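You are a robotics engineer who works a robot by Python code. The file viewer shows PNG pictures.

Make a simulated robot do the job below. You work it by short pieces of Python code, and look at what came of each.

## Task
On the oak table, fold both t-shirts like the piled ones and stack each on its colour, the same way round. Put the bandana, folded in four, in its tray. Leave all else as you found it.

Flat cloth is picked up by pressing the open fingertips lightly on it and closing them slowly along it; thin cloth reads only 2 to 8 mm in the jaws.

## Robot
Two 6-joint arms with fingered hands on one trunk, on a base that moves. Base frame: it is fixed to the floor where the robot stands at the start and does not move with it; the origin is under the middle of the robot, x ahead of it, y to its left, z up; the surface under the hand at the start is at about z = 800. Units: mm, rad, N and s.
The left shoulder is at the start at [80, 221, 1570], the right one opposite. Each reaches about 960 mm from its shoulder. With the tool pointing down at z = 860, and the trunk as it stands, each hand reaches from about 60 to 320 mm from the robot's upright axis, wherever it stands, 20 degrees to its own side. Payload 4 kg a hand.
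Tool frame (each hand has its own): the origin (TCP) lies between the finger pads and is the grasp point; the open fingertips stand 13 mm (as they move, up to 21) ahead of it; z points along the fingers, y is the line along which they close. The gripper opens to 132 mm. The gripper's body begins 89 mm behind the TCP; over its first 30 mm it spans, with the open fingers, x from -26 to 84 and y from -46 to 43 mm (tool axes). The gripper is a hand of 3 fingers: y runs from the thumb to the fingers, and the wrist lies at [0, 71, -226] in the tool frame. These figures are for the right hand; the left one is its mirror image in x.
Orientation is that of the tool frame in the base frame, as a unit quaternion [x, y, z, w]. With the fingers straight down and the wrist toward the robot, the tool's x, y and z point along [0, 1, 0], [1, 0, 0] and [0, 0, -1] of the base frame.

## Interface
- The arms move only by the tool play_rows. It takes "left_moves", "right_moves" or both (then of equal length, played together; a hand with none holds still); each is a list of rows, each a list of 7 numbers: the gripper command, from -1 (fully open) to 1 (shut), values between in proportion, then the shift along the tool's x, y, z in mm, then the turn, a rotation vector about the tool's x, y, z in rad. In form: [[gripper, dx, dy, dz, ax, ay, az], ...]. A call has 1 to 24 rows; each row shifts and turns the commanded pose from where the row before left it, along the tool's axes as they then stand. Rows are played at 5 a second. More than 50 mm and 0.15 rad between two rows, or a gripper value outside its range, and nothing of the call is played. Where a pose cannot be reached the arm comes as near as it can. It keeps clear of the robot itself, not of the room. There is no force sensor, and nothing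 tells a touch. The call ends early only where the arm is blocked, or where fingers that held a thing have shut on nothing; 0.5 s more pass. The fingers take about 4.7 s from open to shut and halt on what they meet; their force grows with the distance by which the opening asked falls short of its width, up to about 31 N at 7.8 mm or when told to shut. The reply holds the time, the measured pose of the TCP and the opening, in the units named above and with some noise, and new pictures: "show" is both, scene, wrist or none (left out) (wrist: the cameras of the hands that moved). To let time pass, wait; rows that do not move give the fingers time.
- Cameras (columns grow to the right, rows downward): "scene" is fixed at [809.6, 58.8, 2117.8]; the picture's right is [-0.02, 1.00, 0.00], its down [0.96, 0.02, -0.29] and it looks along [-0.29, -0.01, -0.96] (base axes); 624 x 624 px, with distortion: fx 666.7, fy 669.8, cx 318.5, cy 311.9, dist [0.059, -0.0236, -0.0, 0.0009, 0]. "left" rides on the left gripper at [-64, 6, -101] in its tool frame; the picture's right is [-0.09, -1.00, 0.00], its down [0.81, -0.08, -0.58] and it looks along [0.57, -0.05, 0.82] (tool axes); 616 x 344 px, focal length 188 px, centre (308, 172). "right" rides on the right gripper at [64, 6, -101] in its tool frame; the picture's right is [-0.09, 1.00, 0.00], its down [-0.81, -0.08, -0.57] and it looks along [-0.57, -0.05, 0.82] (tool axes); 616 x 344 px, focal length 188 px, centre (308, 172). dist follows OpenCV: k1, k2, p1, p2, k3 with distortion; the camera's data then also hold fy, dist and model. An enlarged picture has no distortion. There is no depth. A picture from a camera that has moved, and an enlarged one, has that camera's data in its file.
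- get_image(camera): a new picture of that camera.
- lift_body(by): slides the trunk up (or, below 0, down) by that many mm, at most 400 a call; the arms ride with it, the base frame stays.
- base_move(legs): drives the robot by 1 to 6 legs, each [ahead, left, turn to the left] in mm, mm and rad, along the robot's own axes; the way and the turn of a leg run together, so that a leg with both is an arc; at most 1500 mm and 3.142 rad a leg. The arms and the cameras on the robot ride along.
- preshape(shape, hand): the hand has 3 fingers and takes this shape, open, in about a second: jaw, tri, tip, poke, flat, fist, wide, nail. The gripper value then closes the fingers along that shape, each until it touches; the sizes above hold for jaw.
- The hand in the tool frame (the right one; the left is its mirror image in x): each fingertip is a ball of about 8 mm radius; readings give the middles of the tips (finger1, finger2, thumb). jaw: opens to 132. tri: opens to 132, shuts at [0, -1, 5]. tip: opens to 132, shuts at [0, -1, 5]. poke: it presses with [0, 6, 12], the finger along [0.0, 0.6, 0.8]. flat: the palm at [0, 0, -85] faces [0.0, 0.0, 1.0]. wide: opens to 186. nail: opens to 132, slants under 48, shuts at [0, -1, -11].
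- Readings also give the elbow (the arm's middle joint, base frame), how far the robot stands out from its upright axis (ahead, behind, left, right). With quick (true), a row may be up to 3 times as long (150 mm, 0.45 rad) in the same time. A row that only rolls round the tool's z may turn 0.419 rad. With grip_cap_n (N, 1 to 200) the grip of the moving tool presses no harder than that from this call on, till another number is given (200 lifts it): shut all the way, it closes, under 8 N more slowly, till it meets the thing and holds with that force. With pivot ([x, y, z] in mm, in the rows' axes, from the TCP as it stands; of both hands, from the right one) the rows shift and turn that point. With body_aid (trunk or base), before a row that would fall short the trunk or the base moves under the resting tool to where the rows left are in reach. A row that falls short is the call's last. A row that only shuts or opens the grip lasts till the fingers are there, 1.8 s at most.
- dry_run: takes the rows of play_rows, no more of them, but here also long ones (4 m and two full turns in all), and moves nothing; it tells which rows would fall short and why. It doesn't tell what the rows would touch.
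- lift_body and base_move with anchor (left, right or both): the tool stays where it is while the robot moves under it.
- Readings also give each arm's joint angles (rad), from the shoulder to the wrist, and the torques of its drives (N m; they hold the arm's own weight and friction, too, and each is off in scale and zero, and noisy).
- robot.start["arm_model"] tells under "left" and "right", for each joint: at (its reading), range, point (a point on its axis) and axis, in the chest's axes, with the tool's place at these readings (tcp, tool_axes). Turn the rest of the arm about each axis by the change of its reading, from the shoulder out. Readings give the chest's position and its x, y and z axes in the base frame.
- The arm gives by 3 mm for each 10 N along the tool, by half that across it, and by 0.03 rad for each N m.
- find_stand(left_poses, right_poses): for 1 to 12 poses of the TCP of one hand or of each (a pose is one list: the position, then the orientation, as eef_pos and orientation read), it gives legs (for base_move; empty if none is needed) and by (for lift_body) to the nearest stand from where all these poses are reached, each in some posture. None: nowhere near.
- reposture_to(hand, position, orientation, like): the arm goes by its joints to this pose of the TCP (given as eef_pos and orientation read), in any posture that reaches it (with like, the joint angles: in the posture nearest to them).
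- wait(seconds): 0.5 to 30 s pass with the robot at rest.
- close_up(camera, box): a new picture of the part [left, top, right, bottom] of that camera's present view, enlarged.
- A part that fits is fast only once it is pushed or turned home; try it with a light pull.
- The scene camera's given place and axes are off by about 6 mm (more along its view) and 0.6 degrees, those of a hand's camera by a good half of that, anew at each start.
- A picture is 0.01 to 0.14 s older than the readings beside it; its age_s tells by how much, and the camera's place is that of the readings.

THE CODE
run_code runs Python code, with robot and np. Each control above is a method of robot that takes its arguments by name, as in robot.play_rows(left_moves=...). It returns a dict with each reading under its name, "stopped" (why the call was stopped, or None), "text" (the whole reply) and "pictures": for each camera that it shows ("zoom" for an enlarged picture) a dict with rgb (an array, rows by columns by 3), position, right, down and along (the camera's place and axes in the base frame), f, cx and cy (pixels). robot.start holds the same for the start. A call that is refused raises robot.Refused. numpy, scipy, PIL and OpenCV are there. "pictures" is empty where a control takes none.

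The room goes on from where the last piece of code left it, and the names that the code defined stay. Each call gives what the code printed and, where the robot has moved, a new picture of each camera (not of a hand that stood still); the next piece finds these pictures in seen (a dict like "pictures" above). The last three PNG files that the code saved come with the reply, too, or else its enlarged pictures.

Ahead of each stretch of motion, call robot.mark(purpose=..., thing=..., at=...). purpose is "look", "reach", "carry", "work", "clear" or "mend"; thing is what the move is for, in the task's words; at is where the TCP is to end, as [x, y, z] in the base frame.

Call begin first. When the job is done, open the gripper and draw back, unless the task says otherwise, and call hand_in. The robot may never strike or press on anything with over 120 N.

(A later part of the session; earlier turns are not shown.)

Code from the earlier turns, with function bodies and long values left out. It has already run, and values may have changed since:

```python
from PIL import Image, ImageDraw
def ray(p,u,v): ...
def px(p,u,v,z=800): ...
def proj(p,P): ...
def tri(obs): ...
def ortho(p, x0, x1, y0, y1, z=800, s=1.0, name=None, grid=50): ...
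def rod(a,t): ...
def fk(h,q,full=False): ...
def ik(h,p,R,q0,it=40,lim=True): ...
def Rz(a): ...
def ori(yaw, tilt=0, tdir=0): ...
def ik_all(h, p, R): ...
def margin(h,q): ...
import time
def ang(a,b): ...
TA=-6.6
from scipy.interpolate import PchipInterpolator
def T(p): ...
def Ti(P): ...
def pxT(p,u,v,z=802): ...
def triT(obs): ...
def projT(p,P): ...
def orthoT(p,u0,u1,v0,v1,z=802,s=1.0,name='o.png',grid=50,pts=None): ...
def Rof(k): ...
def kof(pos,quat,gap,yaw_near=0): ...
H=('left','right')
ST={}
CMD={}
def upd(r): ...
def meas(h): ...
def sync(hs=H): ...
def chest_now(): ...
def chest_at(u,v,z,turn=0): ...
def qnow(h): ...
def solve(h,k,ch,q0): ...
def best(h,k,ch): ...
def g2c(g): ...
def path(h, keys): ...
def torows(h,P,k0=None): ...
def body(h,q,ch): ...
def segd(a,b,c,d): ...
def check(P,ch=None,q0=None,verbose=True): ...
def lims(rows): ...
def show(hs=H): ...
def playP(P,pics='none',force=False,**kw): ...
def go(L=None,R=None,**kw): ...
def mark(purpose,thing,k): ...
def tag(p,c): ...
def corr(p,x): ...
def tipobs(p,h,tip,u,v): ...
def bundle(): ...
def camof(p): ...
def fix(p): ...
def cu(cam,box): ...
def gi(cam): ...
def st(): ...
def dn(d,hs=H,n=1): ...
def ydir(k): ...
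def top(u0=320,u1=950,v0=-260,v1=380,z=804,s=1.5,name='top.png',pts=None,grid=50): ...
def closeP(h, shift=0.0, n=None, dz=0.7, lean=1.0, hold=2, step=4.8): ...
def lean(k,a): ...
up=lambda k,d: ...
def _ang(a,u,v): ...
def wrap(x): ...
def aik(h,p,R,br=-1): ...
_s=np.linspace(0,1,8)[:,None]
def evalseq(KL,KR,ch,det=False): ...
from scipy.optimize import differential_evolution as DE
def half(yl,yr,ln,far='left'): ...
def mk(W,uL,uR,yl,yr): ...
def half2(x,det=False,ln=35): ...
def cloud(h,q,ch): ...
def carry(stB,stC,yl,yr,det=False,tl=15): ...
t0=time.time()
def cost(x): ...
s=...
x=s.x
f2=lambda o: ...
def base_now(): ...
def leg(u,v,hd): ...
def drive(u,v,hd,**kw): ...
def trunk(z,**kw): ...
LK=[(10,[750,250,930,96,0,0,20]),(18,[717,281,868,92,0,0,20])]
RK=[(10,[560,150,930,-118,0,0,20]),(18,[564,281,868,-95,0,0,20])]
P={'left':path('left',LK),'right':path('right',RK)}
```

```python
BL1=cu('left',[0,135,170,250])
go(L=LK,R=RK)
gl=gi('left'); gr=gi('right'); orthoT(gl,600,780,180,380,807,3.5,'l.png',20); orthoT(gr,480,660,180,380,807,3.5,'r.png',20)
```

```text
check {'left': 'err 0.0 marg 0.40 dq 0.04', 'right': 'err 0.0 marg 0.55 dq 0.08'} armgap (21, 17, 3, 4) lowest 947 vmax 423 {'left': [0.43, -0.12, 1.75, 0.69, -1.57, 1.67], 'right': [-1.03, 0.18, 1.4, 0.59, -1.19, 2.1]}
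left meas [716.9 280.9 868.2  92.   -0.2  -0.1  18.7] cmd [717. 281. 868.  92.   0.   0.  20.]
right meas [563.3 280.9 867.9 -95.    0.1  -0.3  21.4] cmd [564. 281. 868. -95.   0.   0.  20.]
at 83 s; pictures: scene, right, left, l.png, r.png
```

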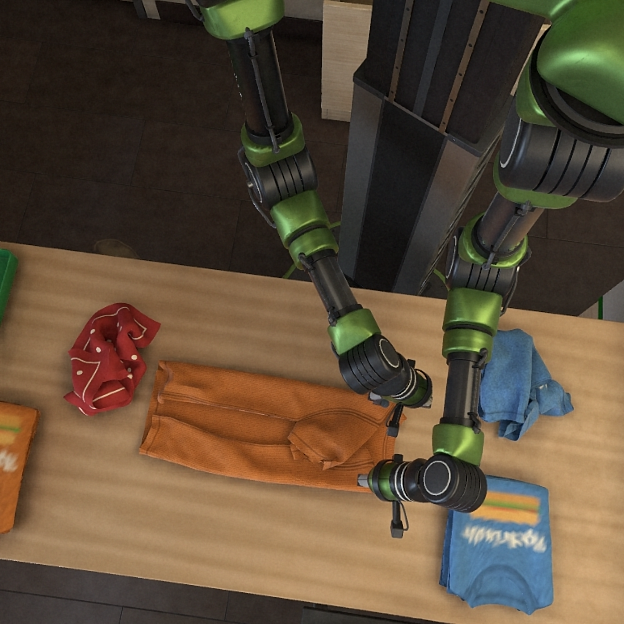

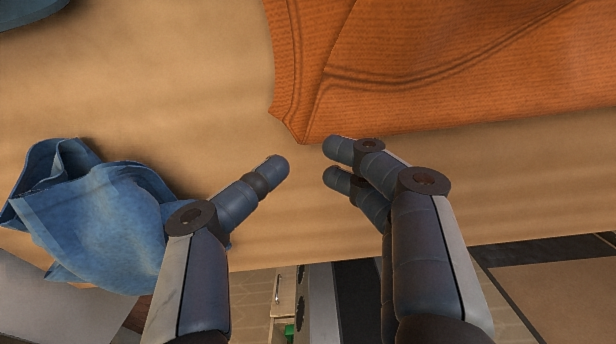

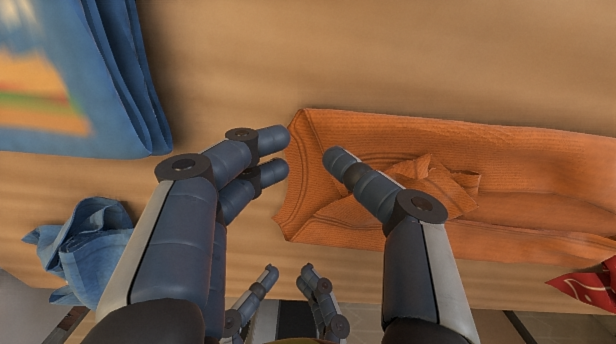

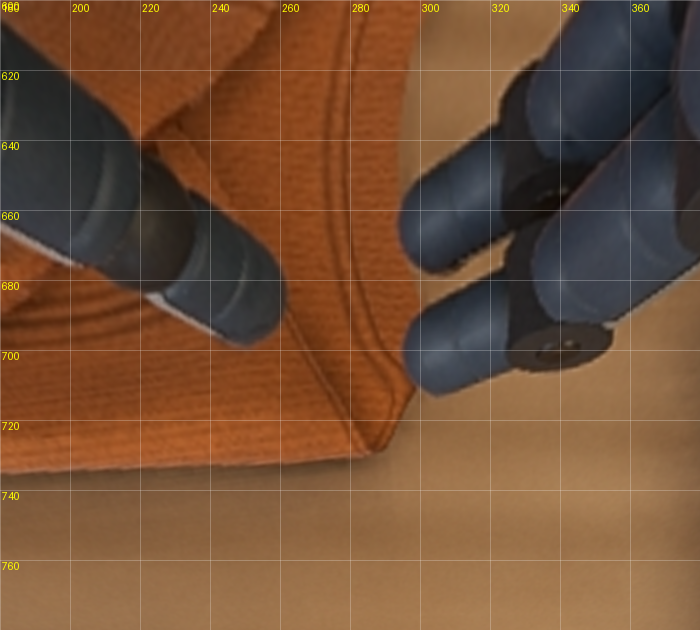

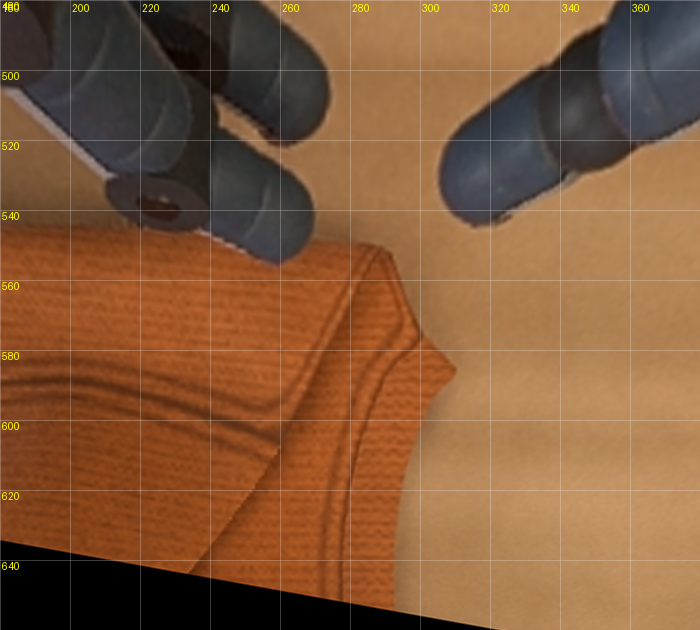

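```python
kl=lean([716,279,815,92,0,0,20],1.5); kr=lean([565,279,815,-92,0,0,20],1.5)
mark('reach','orange t-shirt',kl)
go(L=[(4,up(kl,10)),(6,kl)],R=[(4,up(kr,10)),(6,kr)]); st()
playP({'left':closeP('left',-15,n=4,dz=0,lean=0,hold=3),'right':closeP('right',15,n=4,dz=0,lean=0,hold=3)}); st()
d1=cu('left',[200,80,420,220]); d2=cu('right',[200,80,420,220])
```

```text
check {'left': 'err 0.1 marg 0.48 dq 0.05', 'right': 'err 0.1 marg 0.84 dq 0.06'} armgap (18, 5, 3, 4) lowest 894 vmax 424 {'left': [0.4, -0.1, 1.58, 0.67, -1.44, 1.6], 'right': [-1.03, 0.23, 1.19, 0.63, -1.09, 1.96]}
left meas [715.9 278.2 817.5  92.1   0.1   1.2  20.1] cmd [716.  279.  815.   92.   -0.1   1.5  20. ]
right meas [564.7 278.7 816.9 -92.    0.2  -1.4  22.1] cmd [565.  279.  815.  -92.   -0.1  -1.5  20. ]
  left dz 2.5 z 817.5 gap 20.1 [[-12.2, 18.6, 6.1], [12.0, 18.7, 5.7], [-0.2, -19.3, 4.1]] [0.67, 3.58, -0.28, 4.56, -0.27, 0.06, -0.05]
  right dz 1.9 z 816.9 gap 22.1 [[11.9, 17.1, 5.7], [-12.3, 17.8, 4.9], [0.6, -20.3, 4.3]] [-3.36, 10.59, -2.45, 8.0, 0.24, -0.14, -0.08]
check {'left': 'err 0.0 marg 0.58 dq 0.02', 'right': 'err 0.1 marg 0.85 dq 0.02'} armgap (18, 0, 3, 4) lowest 894 vmax 423 {'left': [0.36, -0.09, 1.57, 0.67, -1.41, 1.63], 'right': [-1.0, 0.21, 1.22, 0.63, -1.12, 1.94]}
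left meas [715.9 264.2 815.6  92.1   0.    1.4   4.1] cmd [716.5 264.  815.   92.   -0.1   1.5   0. ]
right meas [563.9 264.5 815.3 -92.    0.1  -1.3  10.5] cmd [564.5 264.  815.  -92.   -0.1  -1.5   0. ]
  left dz 0.6 z 815.6 gap 4.1 [[-11.9, 1.8, 0.5], [12.0, 1.2, 1.0], [0.6, 1.6, -2.6]] [-0.2, 5.63, -0.33, 6.84, 0.47, 0.04, 0.05]
  right dz 0.3 z 815.3 gap 10.5 [[12.4, 6.3, 1.8], [-11.6, 7.1, 2.0], [-0.4, -4.2, -0.7]] [-2.59, 12.63, -1.93, 8.19, 0.39, -0.36, 0.02]
at 86 s; pictures: scene, right, left, 122_zoom.png, 123_zoom.png
```

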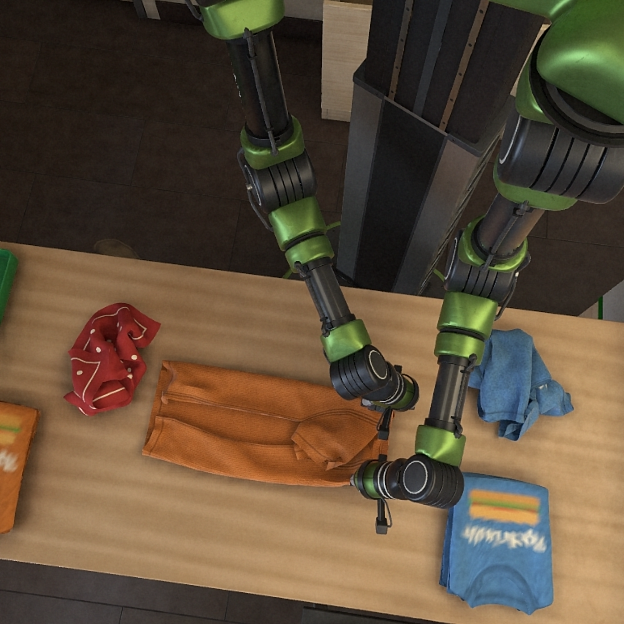

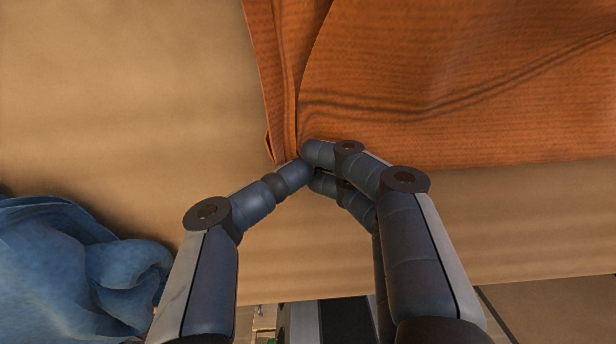

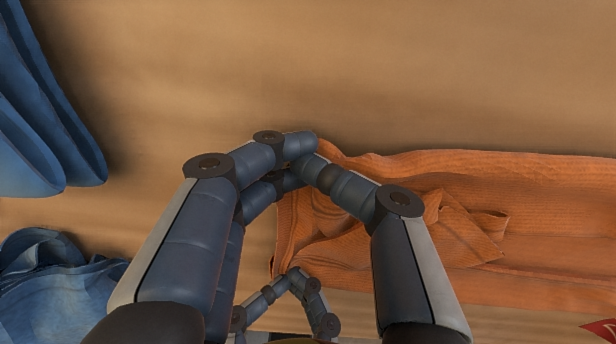

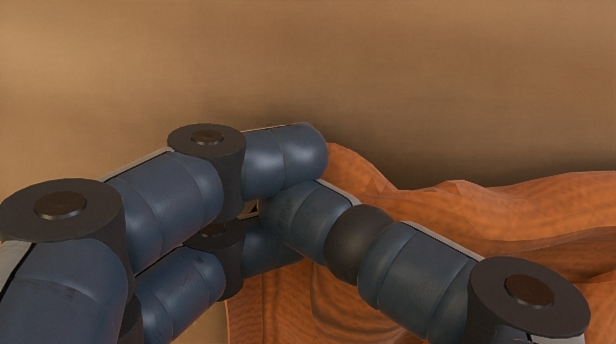

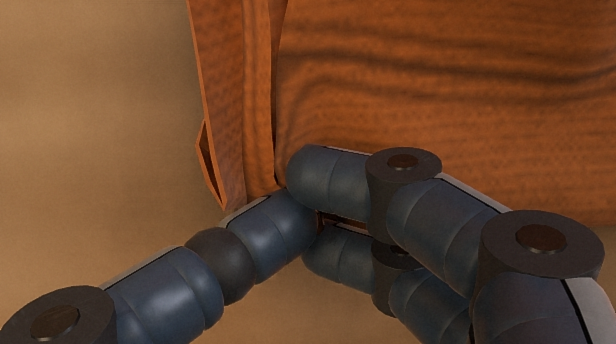

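```python
mark('work','orange t-shirt',[716,170,1000])
go(L=[(2,[716.5,262,832,92,0,1.5,0]),(5,[717,250,868,92,0,2,0])],R=[(2,[564,262,832,-92,0,0,0]),(5,[563,250,868,-92,0,2,0])]); st()
d1=cu('left',[180,70,440,260]); d2=cu('right',[180,70,440,260])
```

```text
check {'left': 'err 0.1 marg 0.50 dq 0.04', 'right': 'err 0.0 marg 0.75 dq 0.06'} armgap (19, 0, 3, 4) lowest 902 vmax 424 {'left': [0.31, -0.1, 1.74, 0.65, -1.5, 1.77], 'right': [-0.95, 0.14, 1.45, 0.67, -1.26, 1.98]}
STOPPED stopped in row 5 (left hand): the held thing left the tool; the commanded pose is now the measured one time_s: 88.1
left_eef_pos: [740.3, 166.5, 868.0]
left_orientation: [0.039, 0.999, 0.017, 0.001]
left_finger_gap: 0.0
left_shape: jaw
left_fingertips: [[-12.6, 3.9, 5.4], [12.0, 3.4, 5.4], [-0.1, -0.7, 1.8]]
left_joint angles: [0.319, -0.117, 0.0, 1.758, 0.651, -1.508, 1.765]
left_joint torques: [-0.67, 6.45, -0.08, 6.62, 0.38, 0.18, 0.09]
left_elbow: [412.0, 321.0, 1111.0]
right_eef_pos: [586.9, 184.1, 868.1]
right_orientation: [0.997, -0.074, 0.001, -0.017]
right_finger_gap: 8.8
right_shape: jaw
right_fingertips: [[12.3, 4.8, 1.4], [-12.1, 5.8, 2.1], [-0.3, -3.1, -0.9]]
right_joint angles: [-0.958, 0.131, 0.0, 1.466, 0.656, -1.255, 1.988]
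right_joint torques: [-2.72, 12.4, -2.59, 9.07, 0.47, -0.36, 0.12]
right_elbow: [254.0, -17.0, 1121.0]
left joints allow a turn about the tool's z of: [0.698, -1.047]
right joints allow a turn about the tool's z of: [0.698, -1.396]
trunk travel left (down, up): [-740.0, 100.0]
robot x, y, heading: [231.4, 179.8, -0.586]
stands out: [510.0, 290.0, 390.0, 320.0]
chest position: [231.2, 180.1, 1487.4]
chest axes: [[0.8318, -0.5551, -0.0014], [0.5551, 0.8318, -0.001], [0.0018, 0.0001, 1.0]]
stopped in row 5 (left hand): the held thing left the tool; the commanded pose is now the measured one
left meas [716.3 250.5 868.   92.1  -0.    2.    0. ] cmd [717. 250. 868.  92.   0.   2.   0.]
right meas [561.9 250.3 868.1 -91.9   0.    2.    8.8] cmd [563. 250. 868. -92.   0.   2.   0.]
Traceback (most recent call last):
  File "code49", line 3, in <module>
    go(L=[(2,[716.5,262,832,92,0,1.5,0]),(5,[717,250,868,92,0,2,0])],R=[(2,[564,262,832,-92,0,0,0]),(5,[563,250,868,-92,0,2,0])]); st()
    ~~^^^^^^^^^^^^^^^^^^^^^^^^^^^^^^^^^^^^^^^^^^^^^^^^^^^^^^^^^^^^^^^^^^^^^^^^^^^^^^^^^^^^^^^^^^^^^^^^^^^^^^^^^^^^^^^^^^^^^^^^^^^
  File "code12", line 56, in go
    return playP(P,**kw)
  File "code12", line 50, in playP
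    print('STOPPED',r['stopped'],r['text']); show(P); raise Exception('stopped')
                                                      ^^^^^^^^^^^^^^^^^^^^^^^^^^
Exception: stopped
at 88 s; pictures: scene, right, left
```

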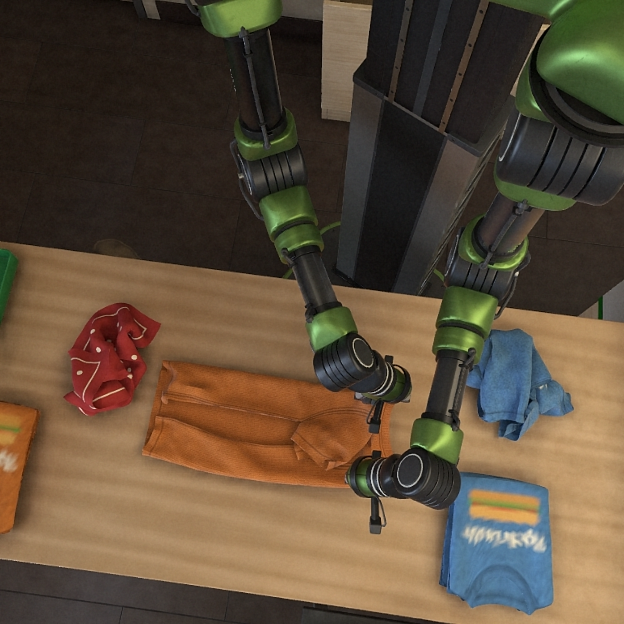

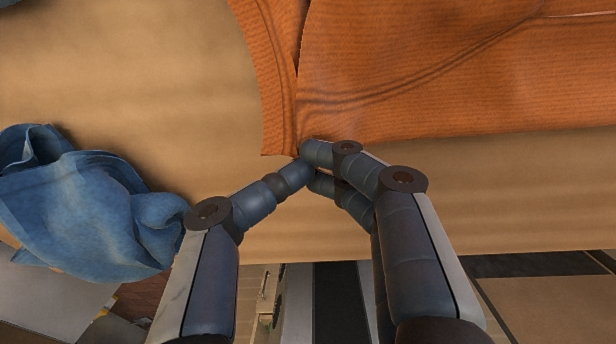

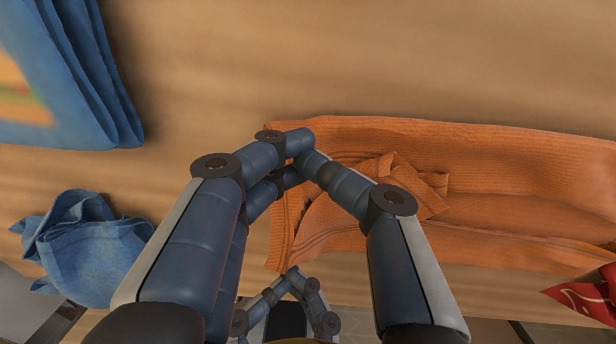

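```python
sync(); CMD['left'][6]=0; CMD['right'][6]=0
mark('mend','orange t-shirt',[716,272,850])
go(L=[(6,[716,270,852,92,0,1.5,30])])
gl=gi('left'); orthoT(gl,620,780,180,380,808,3.5,'l.png',20); d1=cu('left',[180,70,440,230]); Image.fromarray(d1['rgb']).save('z1.png')
```

```text
check {'left': 'err 0.0 marg 0.50 dq 0.02'} armgap (24, 0, 3, 4) lowest 931 vmax 424 {'left': [0.38, -0.11, 1.7, 0.66, -1.5, 1.69]}
left meas [715.9 269.7 852.   92.1  -0.1   1.3  28.2] cmd [716.  270.  852.   92.    0.    1.5  30. ]
at 90 s; pictures: scene, left, l.png, z1.png
```

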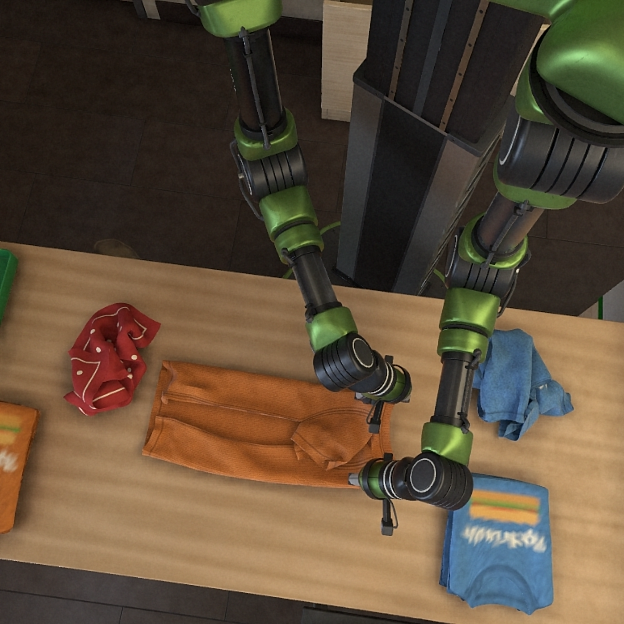

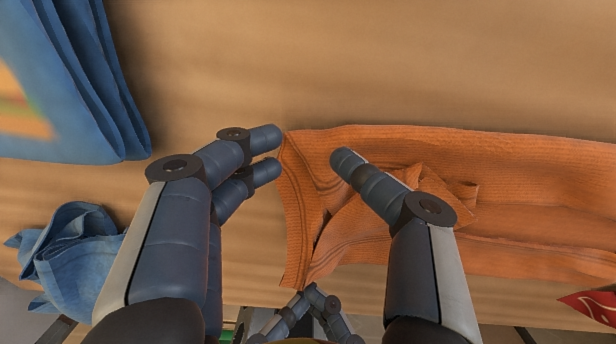

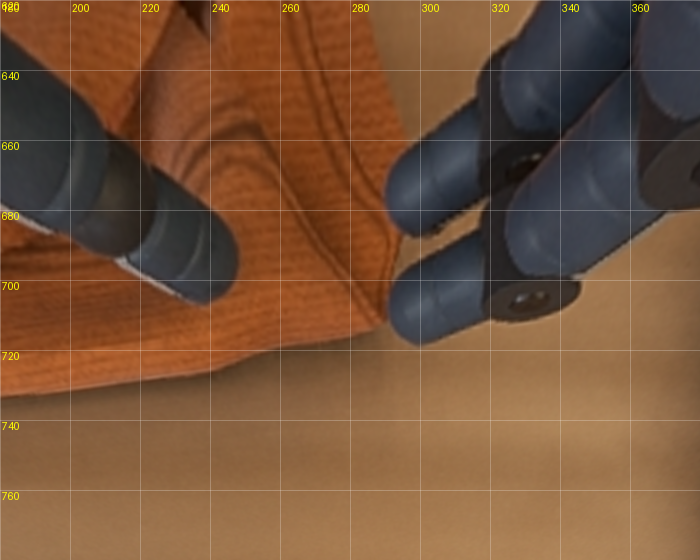

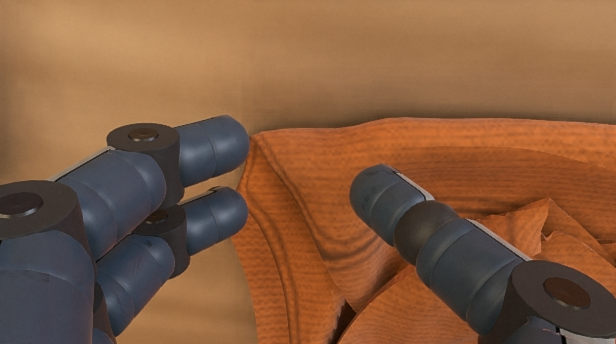

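```python
kl=lean([699,269,815.5,92,0,0,30],1.5)
P={'left':path('left',[(4,up(kl,12)),(6,kl)])}; check(P); print(robot.dry_run(left_moves=torows('left',P['left']))['text'][:200])
playP(P); st()
playP({'left':closeP('left',-14,n=7,dz=-1,lean=0,hold=3)}); st()
d1=cu('left',[200,80,420,220])
```

```text
check {'left': 'err 0.1 marg 0.52 dq 0.02'} armgap (12, 3, 3, 4) lowest 894 vmax 425 {'left': [0.37, -0.14, 1.62, 0.67, -1.41, 1.63]}
every row is in reach
left fingertips at the last pose, as now bent (base frame): [[739.0, 209.0, 810.0], [715.0, 210.0, 810.0], [723.0, 163.0, 811.0]]
check {'left': 'err 0.1 marg 0.52 dq 0.02'} armgap (12, 3, 3, 4) lowest 894 vmax 425 {'left': [0.37, -0.14, 1.62, 0.67, -1.41, 1.63]}
left meas [699.6 268.5 818.1  92.1  -0.1   1.3  28.6] cmd [699.  269.  815.5  92.   -0.1   1.5  30. ]
  left dz 2.6 z 818.1 gap 28.6 [[-12.1, 23.4, 5.6], [11.8, 22.6, 6.4], [-0.5, -23.4, 4.1]] [0.32, 3.66, -0.45, 4.56, -0.07, 0.09, 0.01]
  right dz 0.0 z 868.1 gap 7.1 [[12.3, 4.8, 1.4], [-12.4, 6.1, 2.8], [-0.3, -3.1, -0.9]] [-3.47, 12.53, -2.34, 9.03, 0.52, -0.17, 0.04]
check {'left': 'err 0.1 marg 0.60 dq 0.02'} armgap (10, 6, 3, 4) lowest 893 vmax 425 {'left': [0.33, -0.13, 1.61, 0.67, -1.39, 1.66]}
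left meas [699.2 255.3 814.7  92.1  -0.1   1.4   9.5] cmd [699.5 255.  814.5  92.   -0.1   1.5   0. ]
  left dz 0.2 z 814.7 gap 9.5 [[-11.5, 6.1, 2.2], [12.2, 4.5, 1.6], [0.0, -3.8, -1.2]] [-0.46, 4.06, -0.22, 5.88, 0.48, 0.0, 0.06]
  right dz -0.1 z 868.0 gap 7.1 [[12.3, 4.8, 1.4], [-12.4, 6.1, 2.8], [-0.3, -3.1, -0.9]] [-3.27, 11.89, -2.43, 9.38, 0.53, -0.34, 0.01]
at 94 s; pictures: scene, left, 134_zoom.png
```

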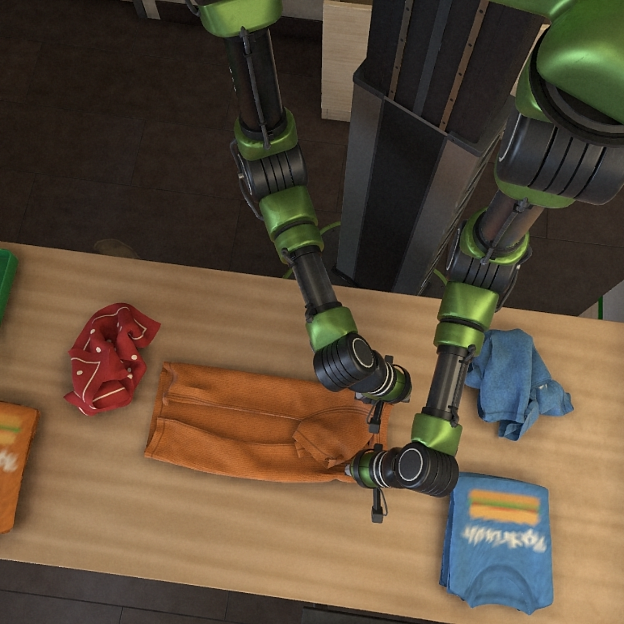

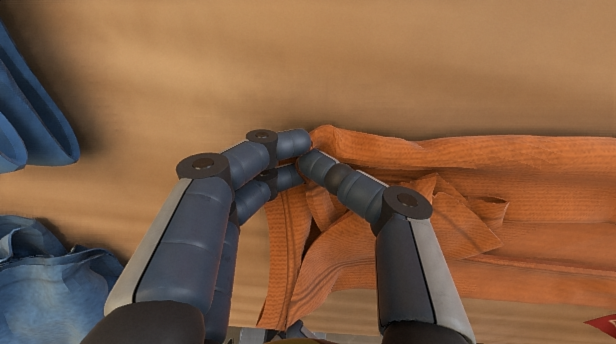

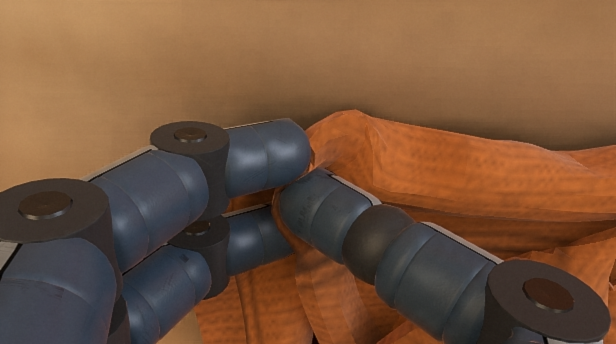

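```python
mark('work','orange t-shirt',[712,168,986])
go(L=[(3,[705,252,852,92,0,2,0]),(6,[711,236,898,92,0,4,0]),(12,[712,168,986,92,0,10,0])],R=[(3,[563,249,872,-92,0,2,0]),(6,[563,236,898,-93,0,4,0]),(12,[564,168,986,-95,0,10,0])]); st()
t=top(480,800,-220,360,806,2)
```

```text
check {'left': 'err 0.0 marg 0.30 dq 0.06', 'right': 'err 0.1 marg 0.42 dq 0.05'} armgap (6, 1, 3, 4) lowest 905 vmax 425 {'left': [0.0, 0.02, 1.97, 0.45, -1.71, 2.2], 'right': [-0.69, 0.05, 1.86, 0.83, -1.58, 2.04]}
left meas [711.6 167.5 985.6  92.1   0.2   9.8   8.2] cmd [712. 168. 986.  92.   0.  10.   0.]
right meas [563.3 167.6 986.  -94.9  -0.1   9.8   7.1] cmd [564. 168. 986. -95.   0.  10.   0.]
  left dz -0.4 z 985.6 gap 8.2 [[-12.4, 5.1, 3.1], [11.8, 5.0, 3.2], [0.0, -3.8, -1.2]] [0.83, 8.76, -0.4, 7.0, 0.3, 0.14, 0.01]
  right dz 0.0 z 986.0 gap 7.1 [[12.3, 4.8, 1.4], [-12.4, 6.1, 2.8], [-0.3, -3.1, -0.9]] [-3.19, 9.93, -2.79, 9.26, 0.66, -0.28, -0.01]
at 98 s; pictures: scene, right, left, top.png
```

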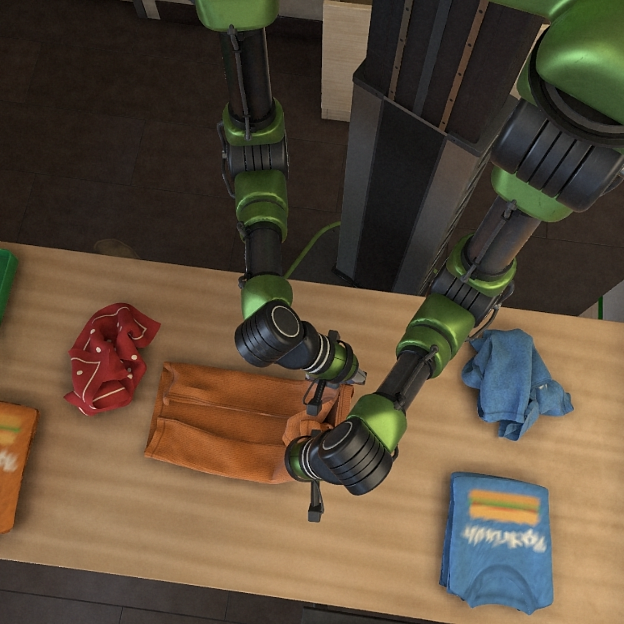

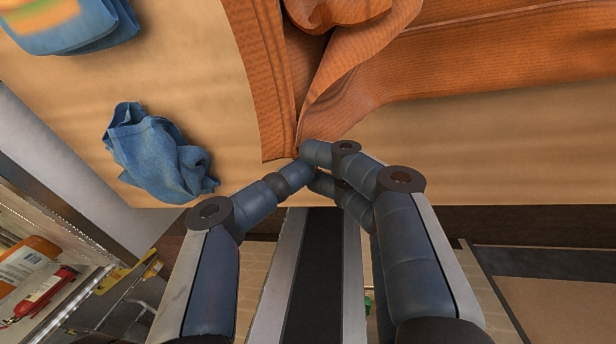

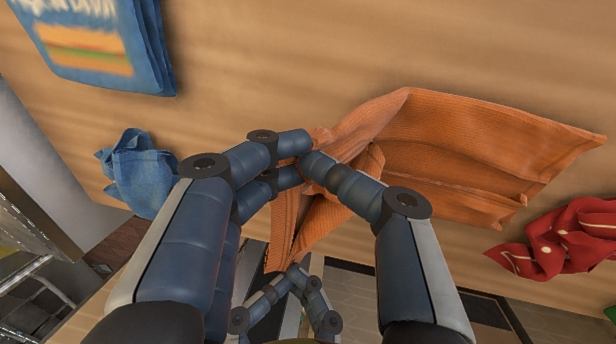

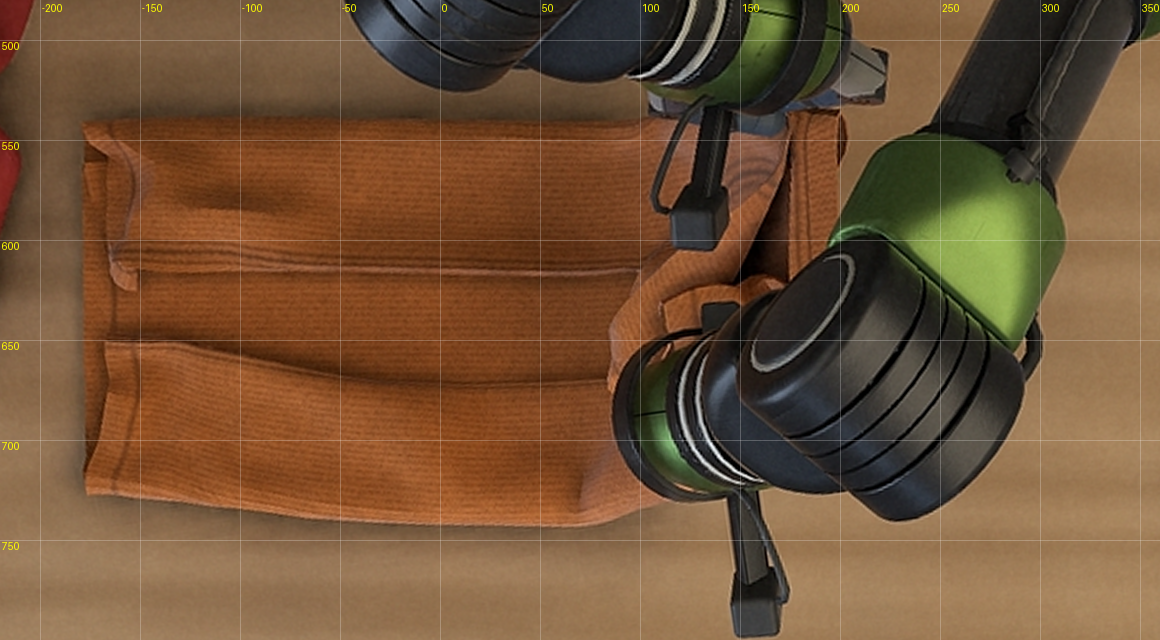

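```python
mark('work','orange t-shirt',[708,-146,840])
u0,v0,h0=base_now(); drive(u0,v0-160,h0)
LK=[(5,[710,-60,925,92,0,24,0]),(9,[708,-112,874,92,0,33,0])]; RK=[(5,[561,-60,925,-95,0,24,0]),(9,[559,-112,874,-95,0,33,0])]
go(L=LK,R=RK); st()
t=top(480,800,-260,200,812,2)
```

```text
base [204.7  44.5 -27.3] None
left meas [711.3   3.9 986.   92.   -0.1   9.9   8.2] cmd [711.3   3.9 986.   92.   -0.1   9.9   0. ]
right meas [562.7   4.2 985.8 -95.    0.2  10.1   7.1] cmd [562.7   4.2 985.8 -95.    0.2  10.1   0. ]
check {'left': 'err 0.0 marg 0.33 dq 0.12', 'right': 'err 0.0 marg 0.28 dq 0.09'} armgap (17, 0, 3, 4) lowest 933 vmax 261 {'left': [-0.38, 0.34, 1.2, 0.06, -1.44, 2.45], 'right': [-0.2, 0.06, 1.35, 1.24, -1.73, 1.4]}
left meas [ 706.9 -112.7  874.5   92.2   -0.1   33.1    8.2] cmd [ 708. -112.  874.   92.    0.   33.    0.]
right meas [ 558.6 -112.5  874.   -94.9   -0.    32.9    6.8] cmd [ 559. -112.  874.  -95.    0.   33.    0.]
  left dz 0.5 z 874.5 gap 8.2 [[-12.4, 5.1, 3.1], [11.8, 5.0, 3.2], [0.0, -3.8, -1.2]] [-0.12, 14.58, -0.34, 6.68, -0.03, 0.03, -0.02]
  right dz 0.0 z 874.0 gap 6.8 [[12.1, 4.2, 1.9], [-12.4, 6.1, 2.8], [-0.3, -3.1, -0.9]] [-3.2, 10.17, -2.47, 8.26, 0.84, -0.75, 0.11]
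at 103 s; pictures: scene, right, left, top.png
```

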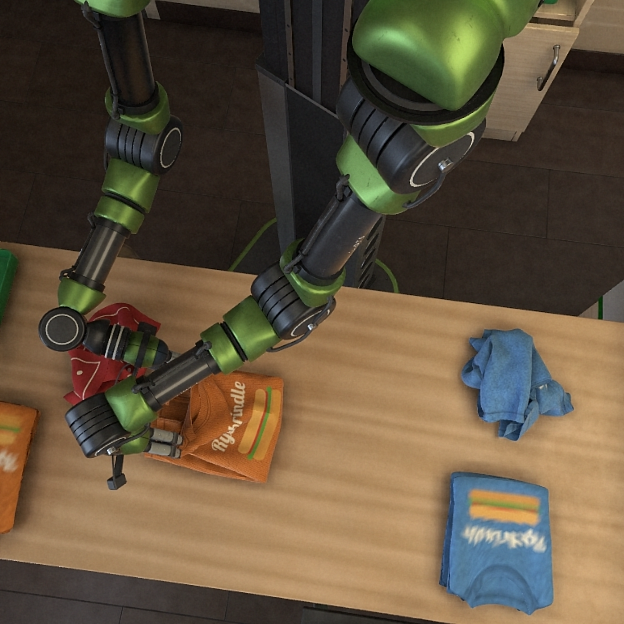

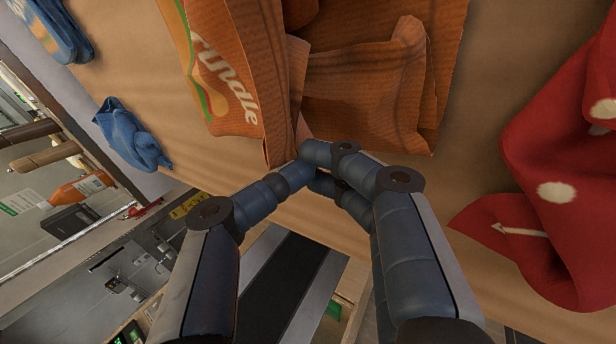

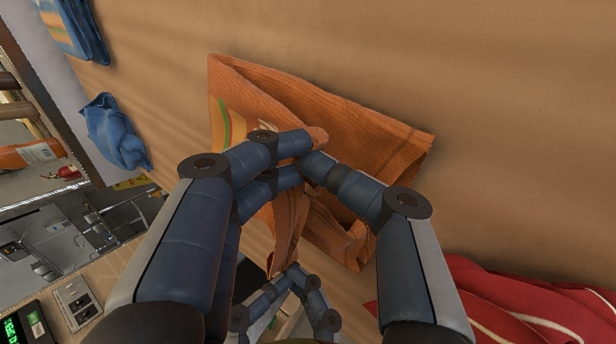

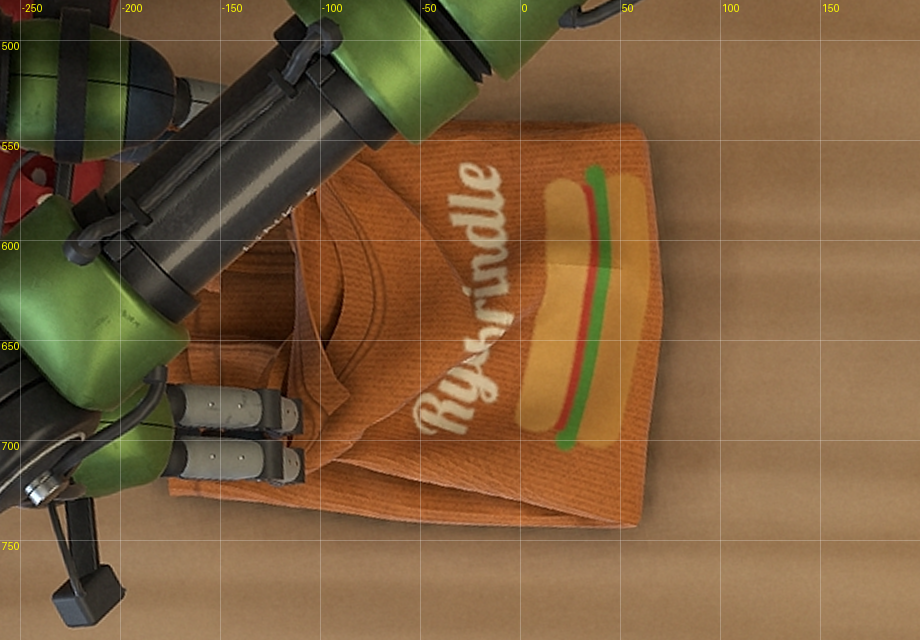

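```python
go(L=[(3,[711,-138,852,92,0,38,0]),(6,[713,-154,836,92,0,42,0])],R=[(3,[558,-138,852,-95,0,38,0]),(6,[557,-154,836,-95,0,42,0])]); st()
t=top(480,800,-260,120,815,2.4); d1=cu('left',[160,20,460,320]); Image.fromarray(d1['rgb']).save('z1.png'); d2=cu('right',[160,0,460,220]); Image.fromarray(d2['rgb']).save('z2.png')
```

```text
check {'left': 'err 0.1 marg 0.45 dq 0.16', 'right': 'err 0.0 marg 0.17 dq 0.09'} armgap (19, 0, 3, 4) lowest 883 vmax 258 {'left': [-0.46, 0.68, 0.49, -0.04, -1.18, 2.55], 'right': [-0.06, 0.21, 0.95, 1.29, -1.84, 1.15]}
left meas [ 712.5 -155.2  836.4   92.2   -0.    41.9    8.2] cmd [ 713. -154.  836.   92.    0.   42.    0.]
right meas [ 556.2 -154.6  836.6  -95.    -0.1   42.     6.8] cmd [ 557. -154.  836.  -95.    0.   42.    0.]
  left dz 0.4 z 836.4 gap 8.2 [[-12.4, 5.1, 3.1], [11.8, 5.0, 3.2], [0.0, -3.8, -1.2]] [-0.23, 17.57, -0.39, 6.14, -0.21, -0.19, -0.04]
  right dz 0.6 z 836.6 gap 6.8 [[12.1, 4.2, 1.9], [-12.4, 6.1, 2.8], [-0.3, -3.1, -0.9]] [-3.11, 11.27, -2.27, 7.37, 0.86, -1.06, 0.08]
at 110 s; pictures: scene, right, left, top.png, z1.png, z2.png
```

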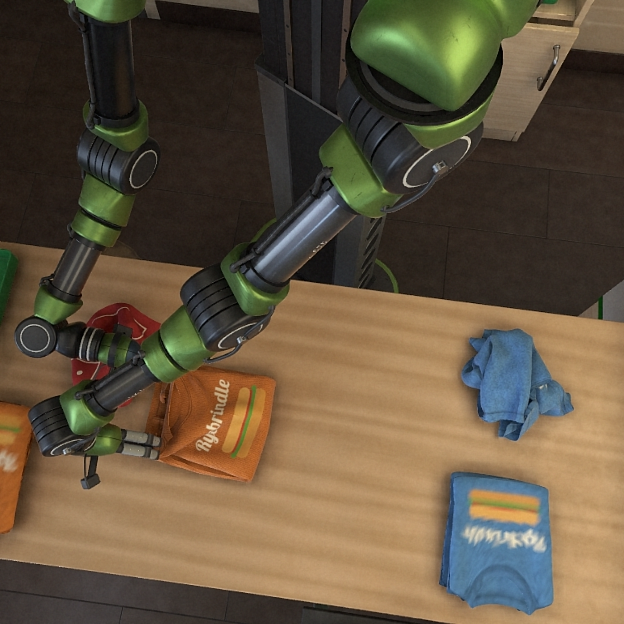

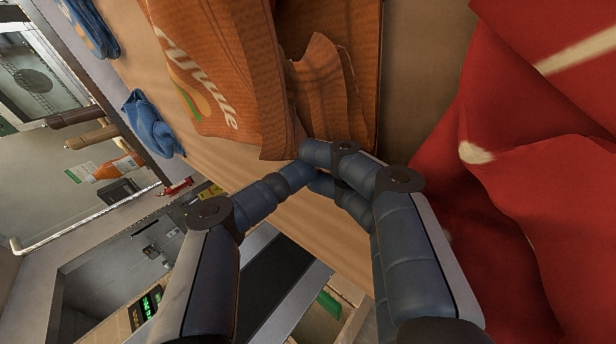

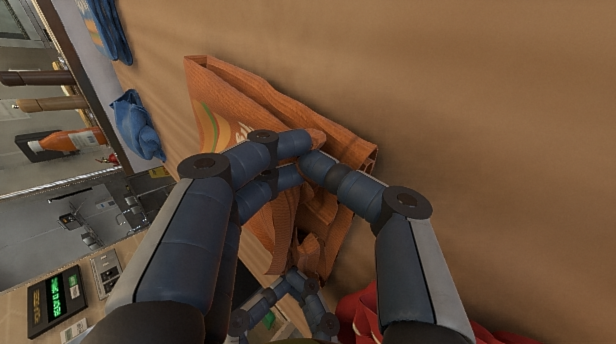

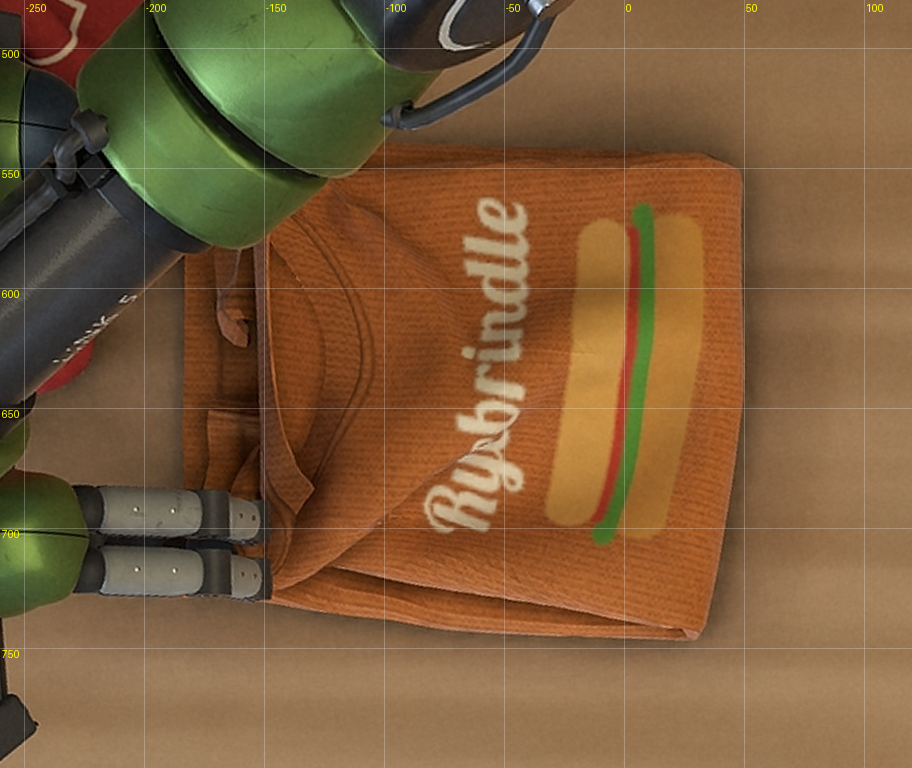

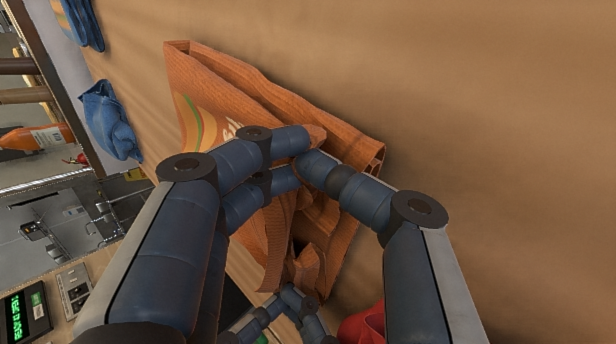

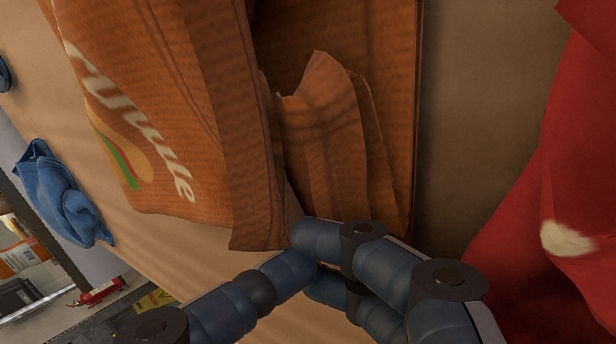

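```python
mark('clear','orange t-shirt',[722,-185,885])
go(L=[(4,[713,-161,836,92,0,34,16]),(8,[713,-184,838,92,0,16,18]),(10,[714,-196,850,90,0,8,18]),(15,[724,-180,895,60,0,0,24])],
   R=[(4,[557,-161,836,-95,0,34,16]),(8,[557,-182,838,-95,0,16,17]),(10,[556,-191,852,-97,0,8,18]),(15,[552,-175,897,-128,0,0,24])])
t=top(480,800,-260,120,815,2.4); d1=cu('left',[120,20,500,280]); Image.fromarray(d1['rgb']).save('z1.png'); d2=cu('right',[60,0,460,240]); Image.fromarray(d2['rgb']).save('z2.png')
```

```text
check {'left': 'err 0.0 marg 0.46 dq 0.13', 'right': 'err 0.0 marg 0.18 dq 0.18'} armgap (24, 7, 3, 4) lowest 885 vmax 258 {'left': [-0.22, 0.33, 1.28, 0.69, -1.49, 1.73], 'right': [-0.36, -0.12, 1.84, 0.6, -1.35, 2.09]}
Traceback (most recent call last):
  File "code55", line 3, in <module>
    go(L=[(4,[713,-161,836,92,0,34,16]),(8,[713,-184,838,92,0,16,18]),(10,[714,-196,850,90,0,8,18]),(15,[724,-180,895,60,0,0,24])],
    ~~^^^^^^^^^^^^^^^^^^^^^^^^^^^^^^^^^^^^^^^^^^^^^^^^^^^^^^^^^^^^^^^^^^^^^^^^^^^^^^^^^^^^^^^^^^^^^^^^^^^^^^^^^^^^^^^^^^^^^^^^^^^^^
  File "code12", line 56, in go
    return playP(P,**kw)
  File "code12", line 42, in playP
    if l[0]>50*m or l[1]>0.15*m: raise Exception('row limit %s %s'%(h,l))
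                                 ^^^^^^^^^^^^^^^^^^^^^^^^^^^^^^^^^^^^^^^^
Exception: row limit left (np.float64(13.550314042294664), np.float64(0.1572135910383731))
at 110 s; pictures: none, as the robot has not moved
```

```python
def path(h,keys,sc_=1.0):
    t=[0]+[a for a,b in keys]; K=np.array([CMD[h]]+[b for a,b in keys],float); n=int(np.ceil(t[-1]*sc_-1e-9))
    return PchipInterpolator(t,K)(np.arange(1,n+1)*t[-1]/n)
def plan(L=None,R=None,quick=False):
    KK={h:k for h,k in (('left',L),('right',R)) if k is not None}; m=3 if quick else 1
    for sc_ in np.arange(1,3,0.04):
        P={h:path(h,KK[h],sc_) for h in KK}
        if all(lims(torows(h,P[h]))[0]<49.5*m and lims(torows(h,P[h]))[1]<0.149*m for h in P): return P
    raise Exception('too fast')
def go(L=None,R=None,**kw): return playP(plan(L,R,kw.get('quick',False)),**kw)
def save(p,n): Image.fromarray(p['rgb']).save(n); return p
go(L=[(4,[713,-161,836,92,0,34,16]),(8,[713,-184,838,92,0,16,18]),(10,[714,-196,850,90,0,8,18]),(15,[724,-180,895,60,0,0,24])],
   R=[(4,[557,-161,836,-95,0,34,16]),(8,[557,-182,838,-95,0,16,17]),(10,[556,-191,852,-97,0,8,18]),(15,[552,-175,897,-128,0,0,24])])
t=top(480,800,-260,120,815,2.4); d1=save(cu('left',[120,20,500,280]),'z1.png'); d2=save(cu('right',[60,0,460,240]),'z2.png')
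```

```text
check {'left': 'err 0.0 marg 0.46 dq 0.12', 'right': 'err 0.0 marg 0.18 dq 0.16'} armgap (24, 8, 3, 4) lowest 884 vmax 258 {'left': [-0.22, 0.33, 1.28, 0.69, -1.49, 1.73], 'right': [-0.36, -0.12, 1.84, 0.6, -1.35, 2.09]}
left meas [ 723.7 -180.4  895.6   60.1   -0.    -0.2   23.8] cmd [ 724. -180.  895.   60.    0.   -0.   24.]
right meas [ 551.7 -176.4  896.8 -128.    -0.1    0.    22.8] cmd [ 552. -175.  897. -128.    0.   -0.   24.]
at 114 s; pictures: scene, right, left, top.png, z1.png, z2.png
```

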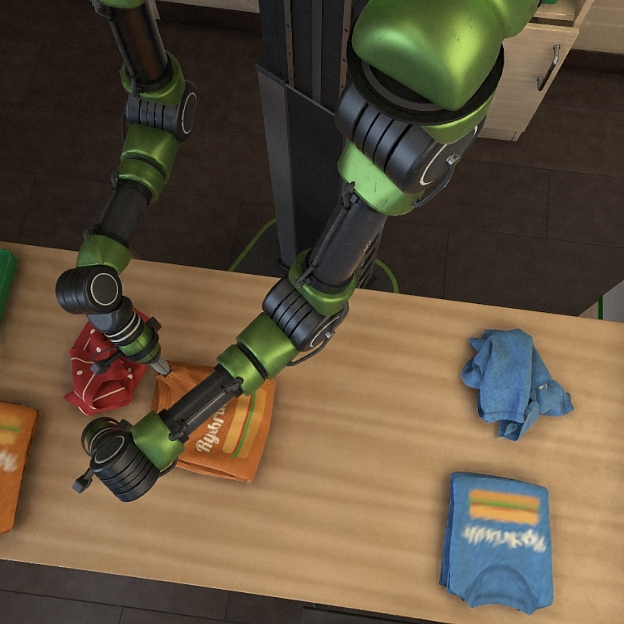

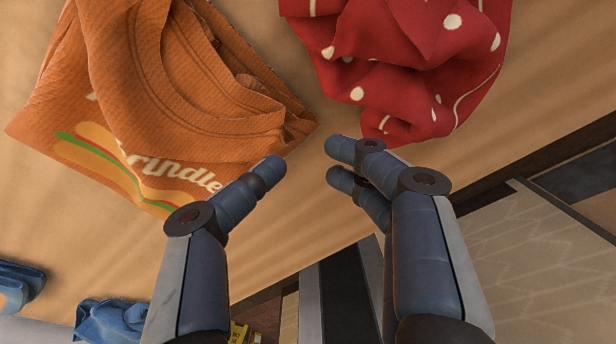

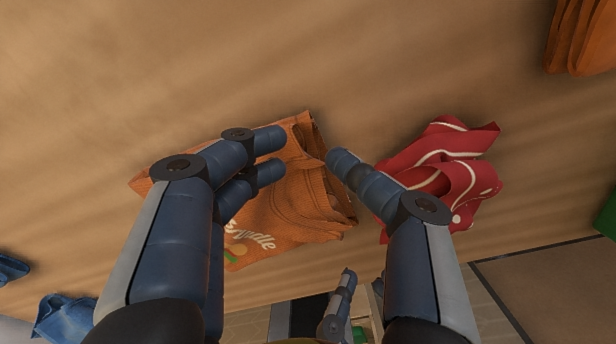

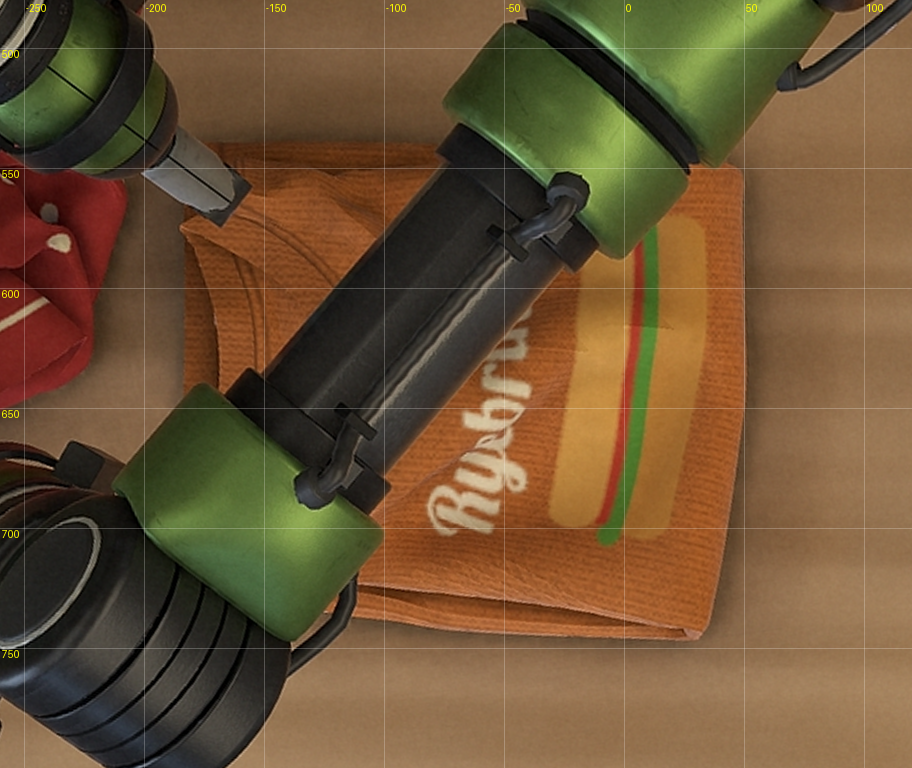

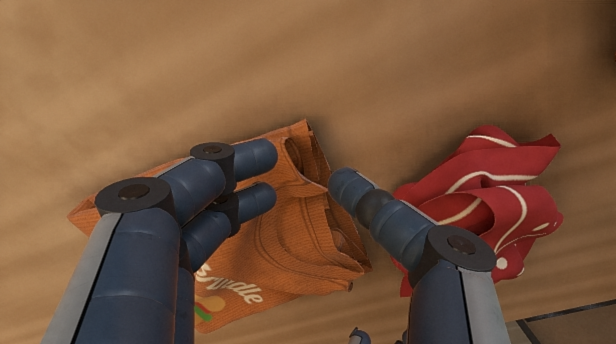

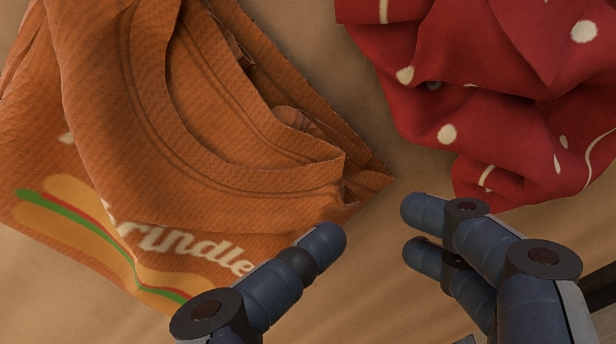

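```python
gl=gi('left'); gr=gi('right')
e1=cu('left',[220,95,380,215]); e2=cu('right',[200,60,360,180])
orthoT(e1,640,780,-230,-70,815,4.5,'l.png',10); orthoT(e2,500,640,-230,-70,815,4.5,'r.png',10); save(e1,'z1.png')
```

```text
at 114 s; pictures: l.png, r.png, z1.png
```

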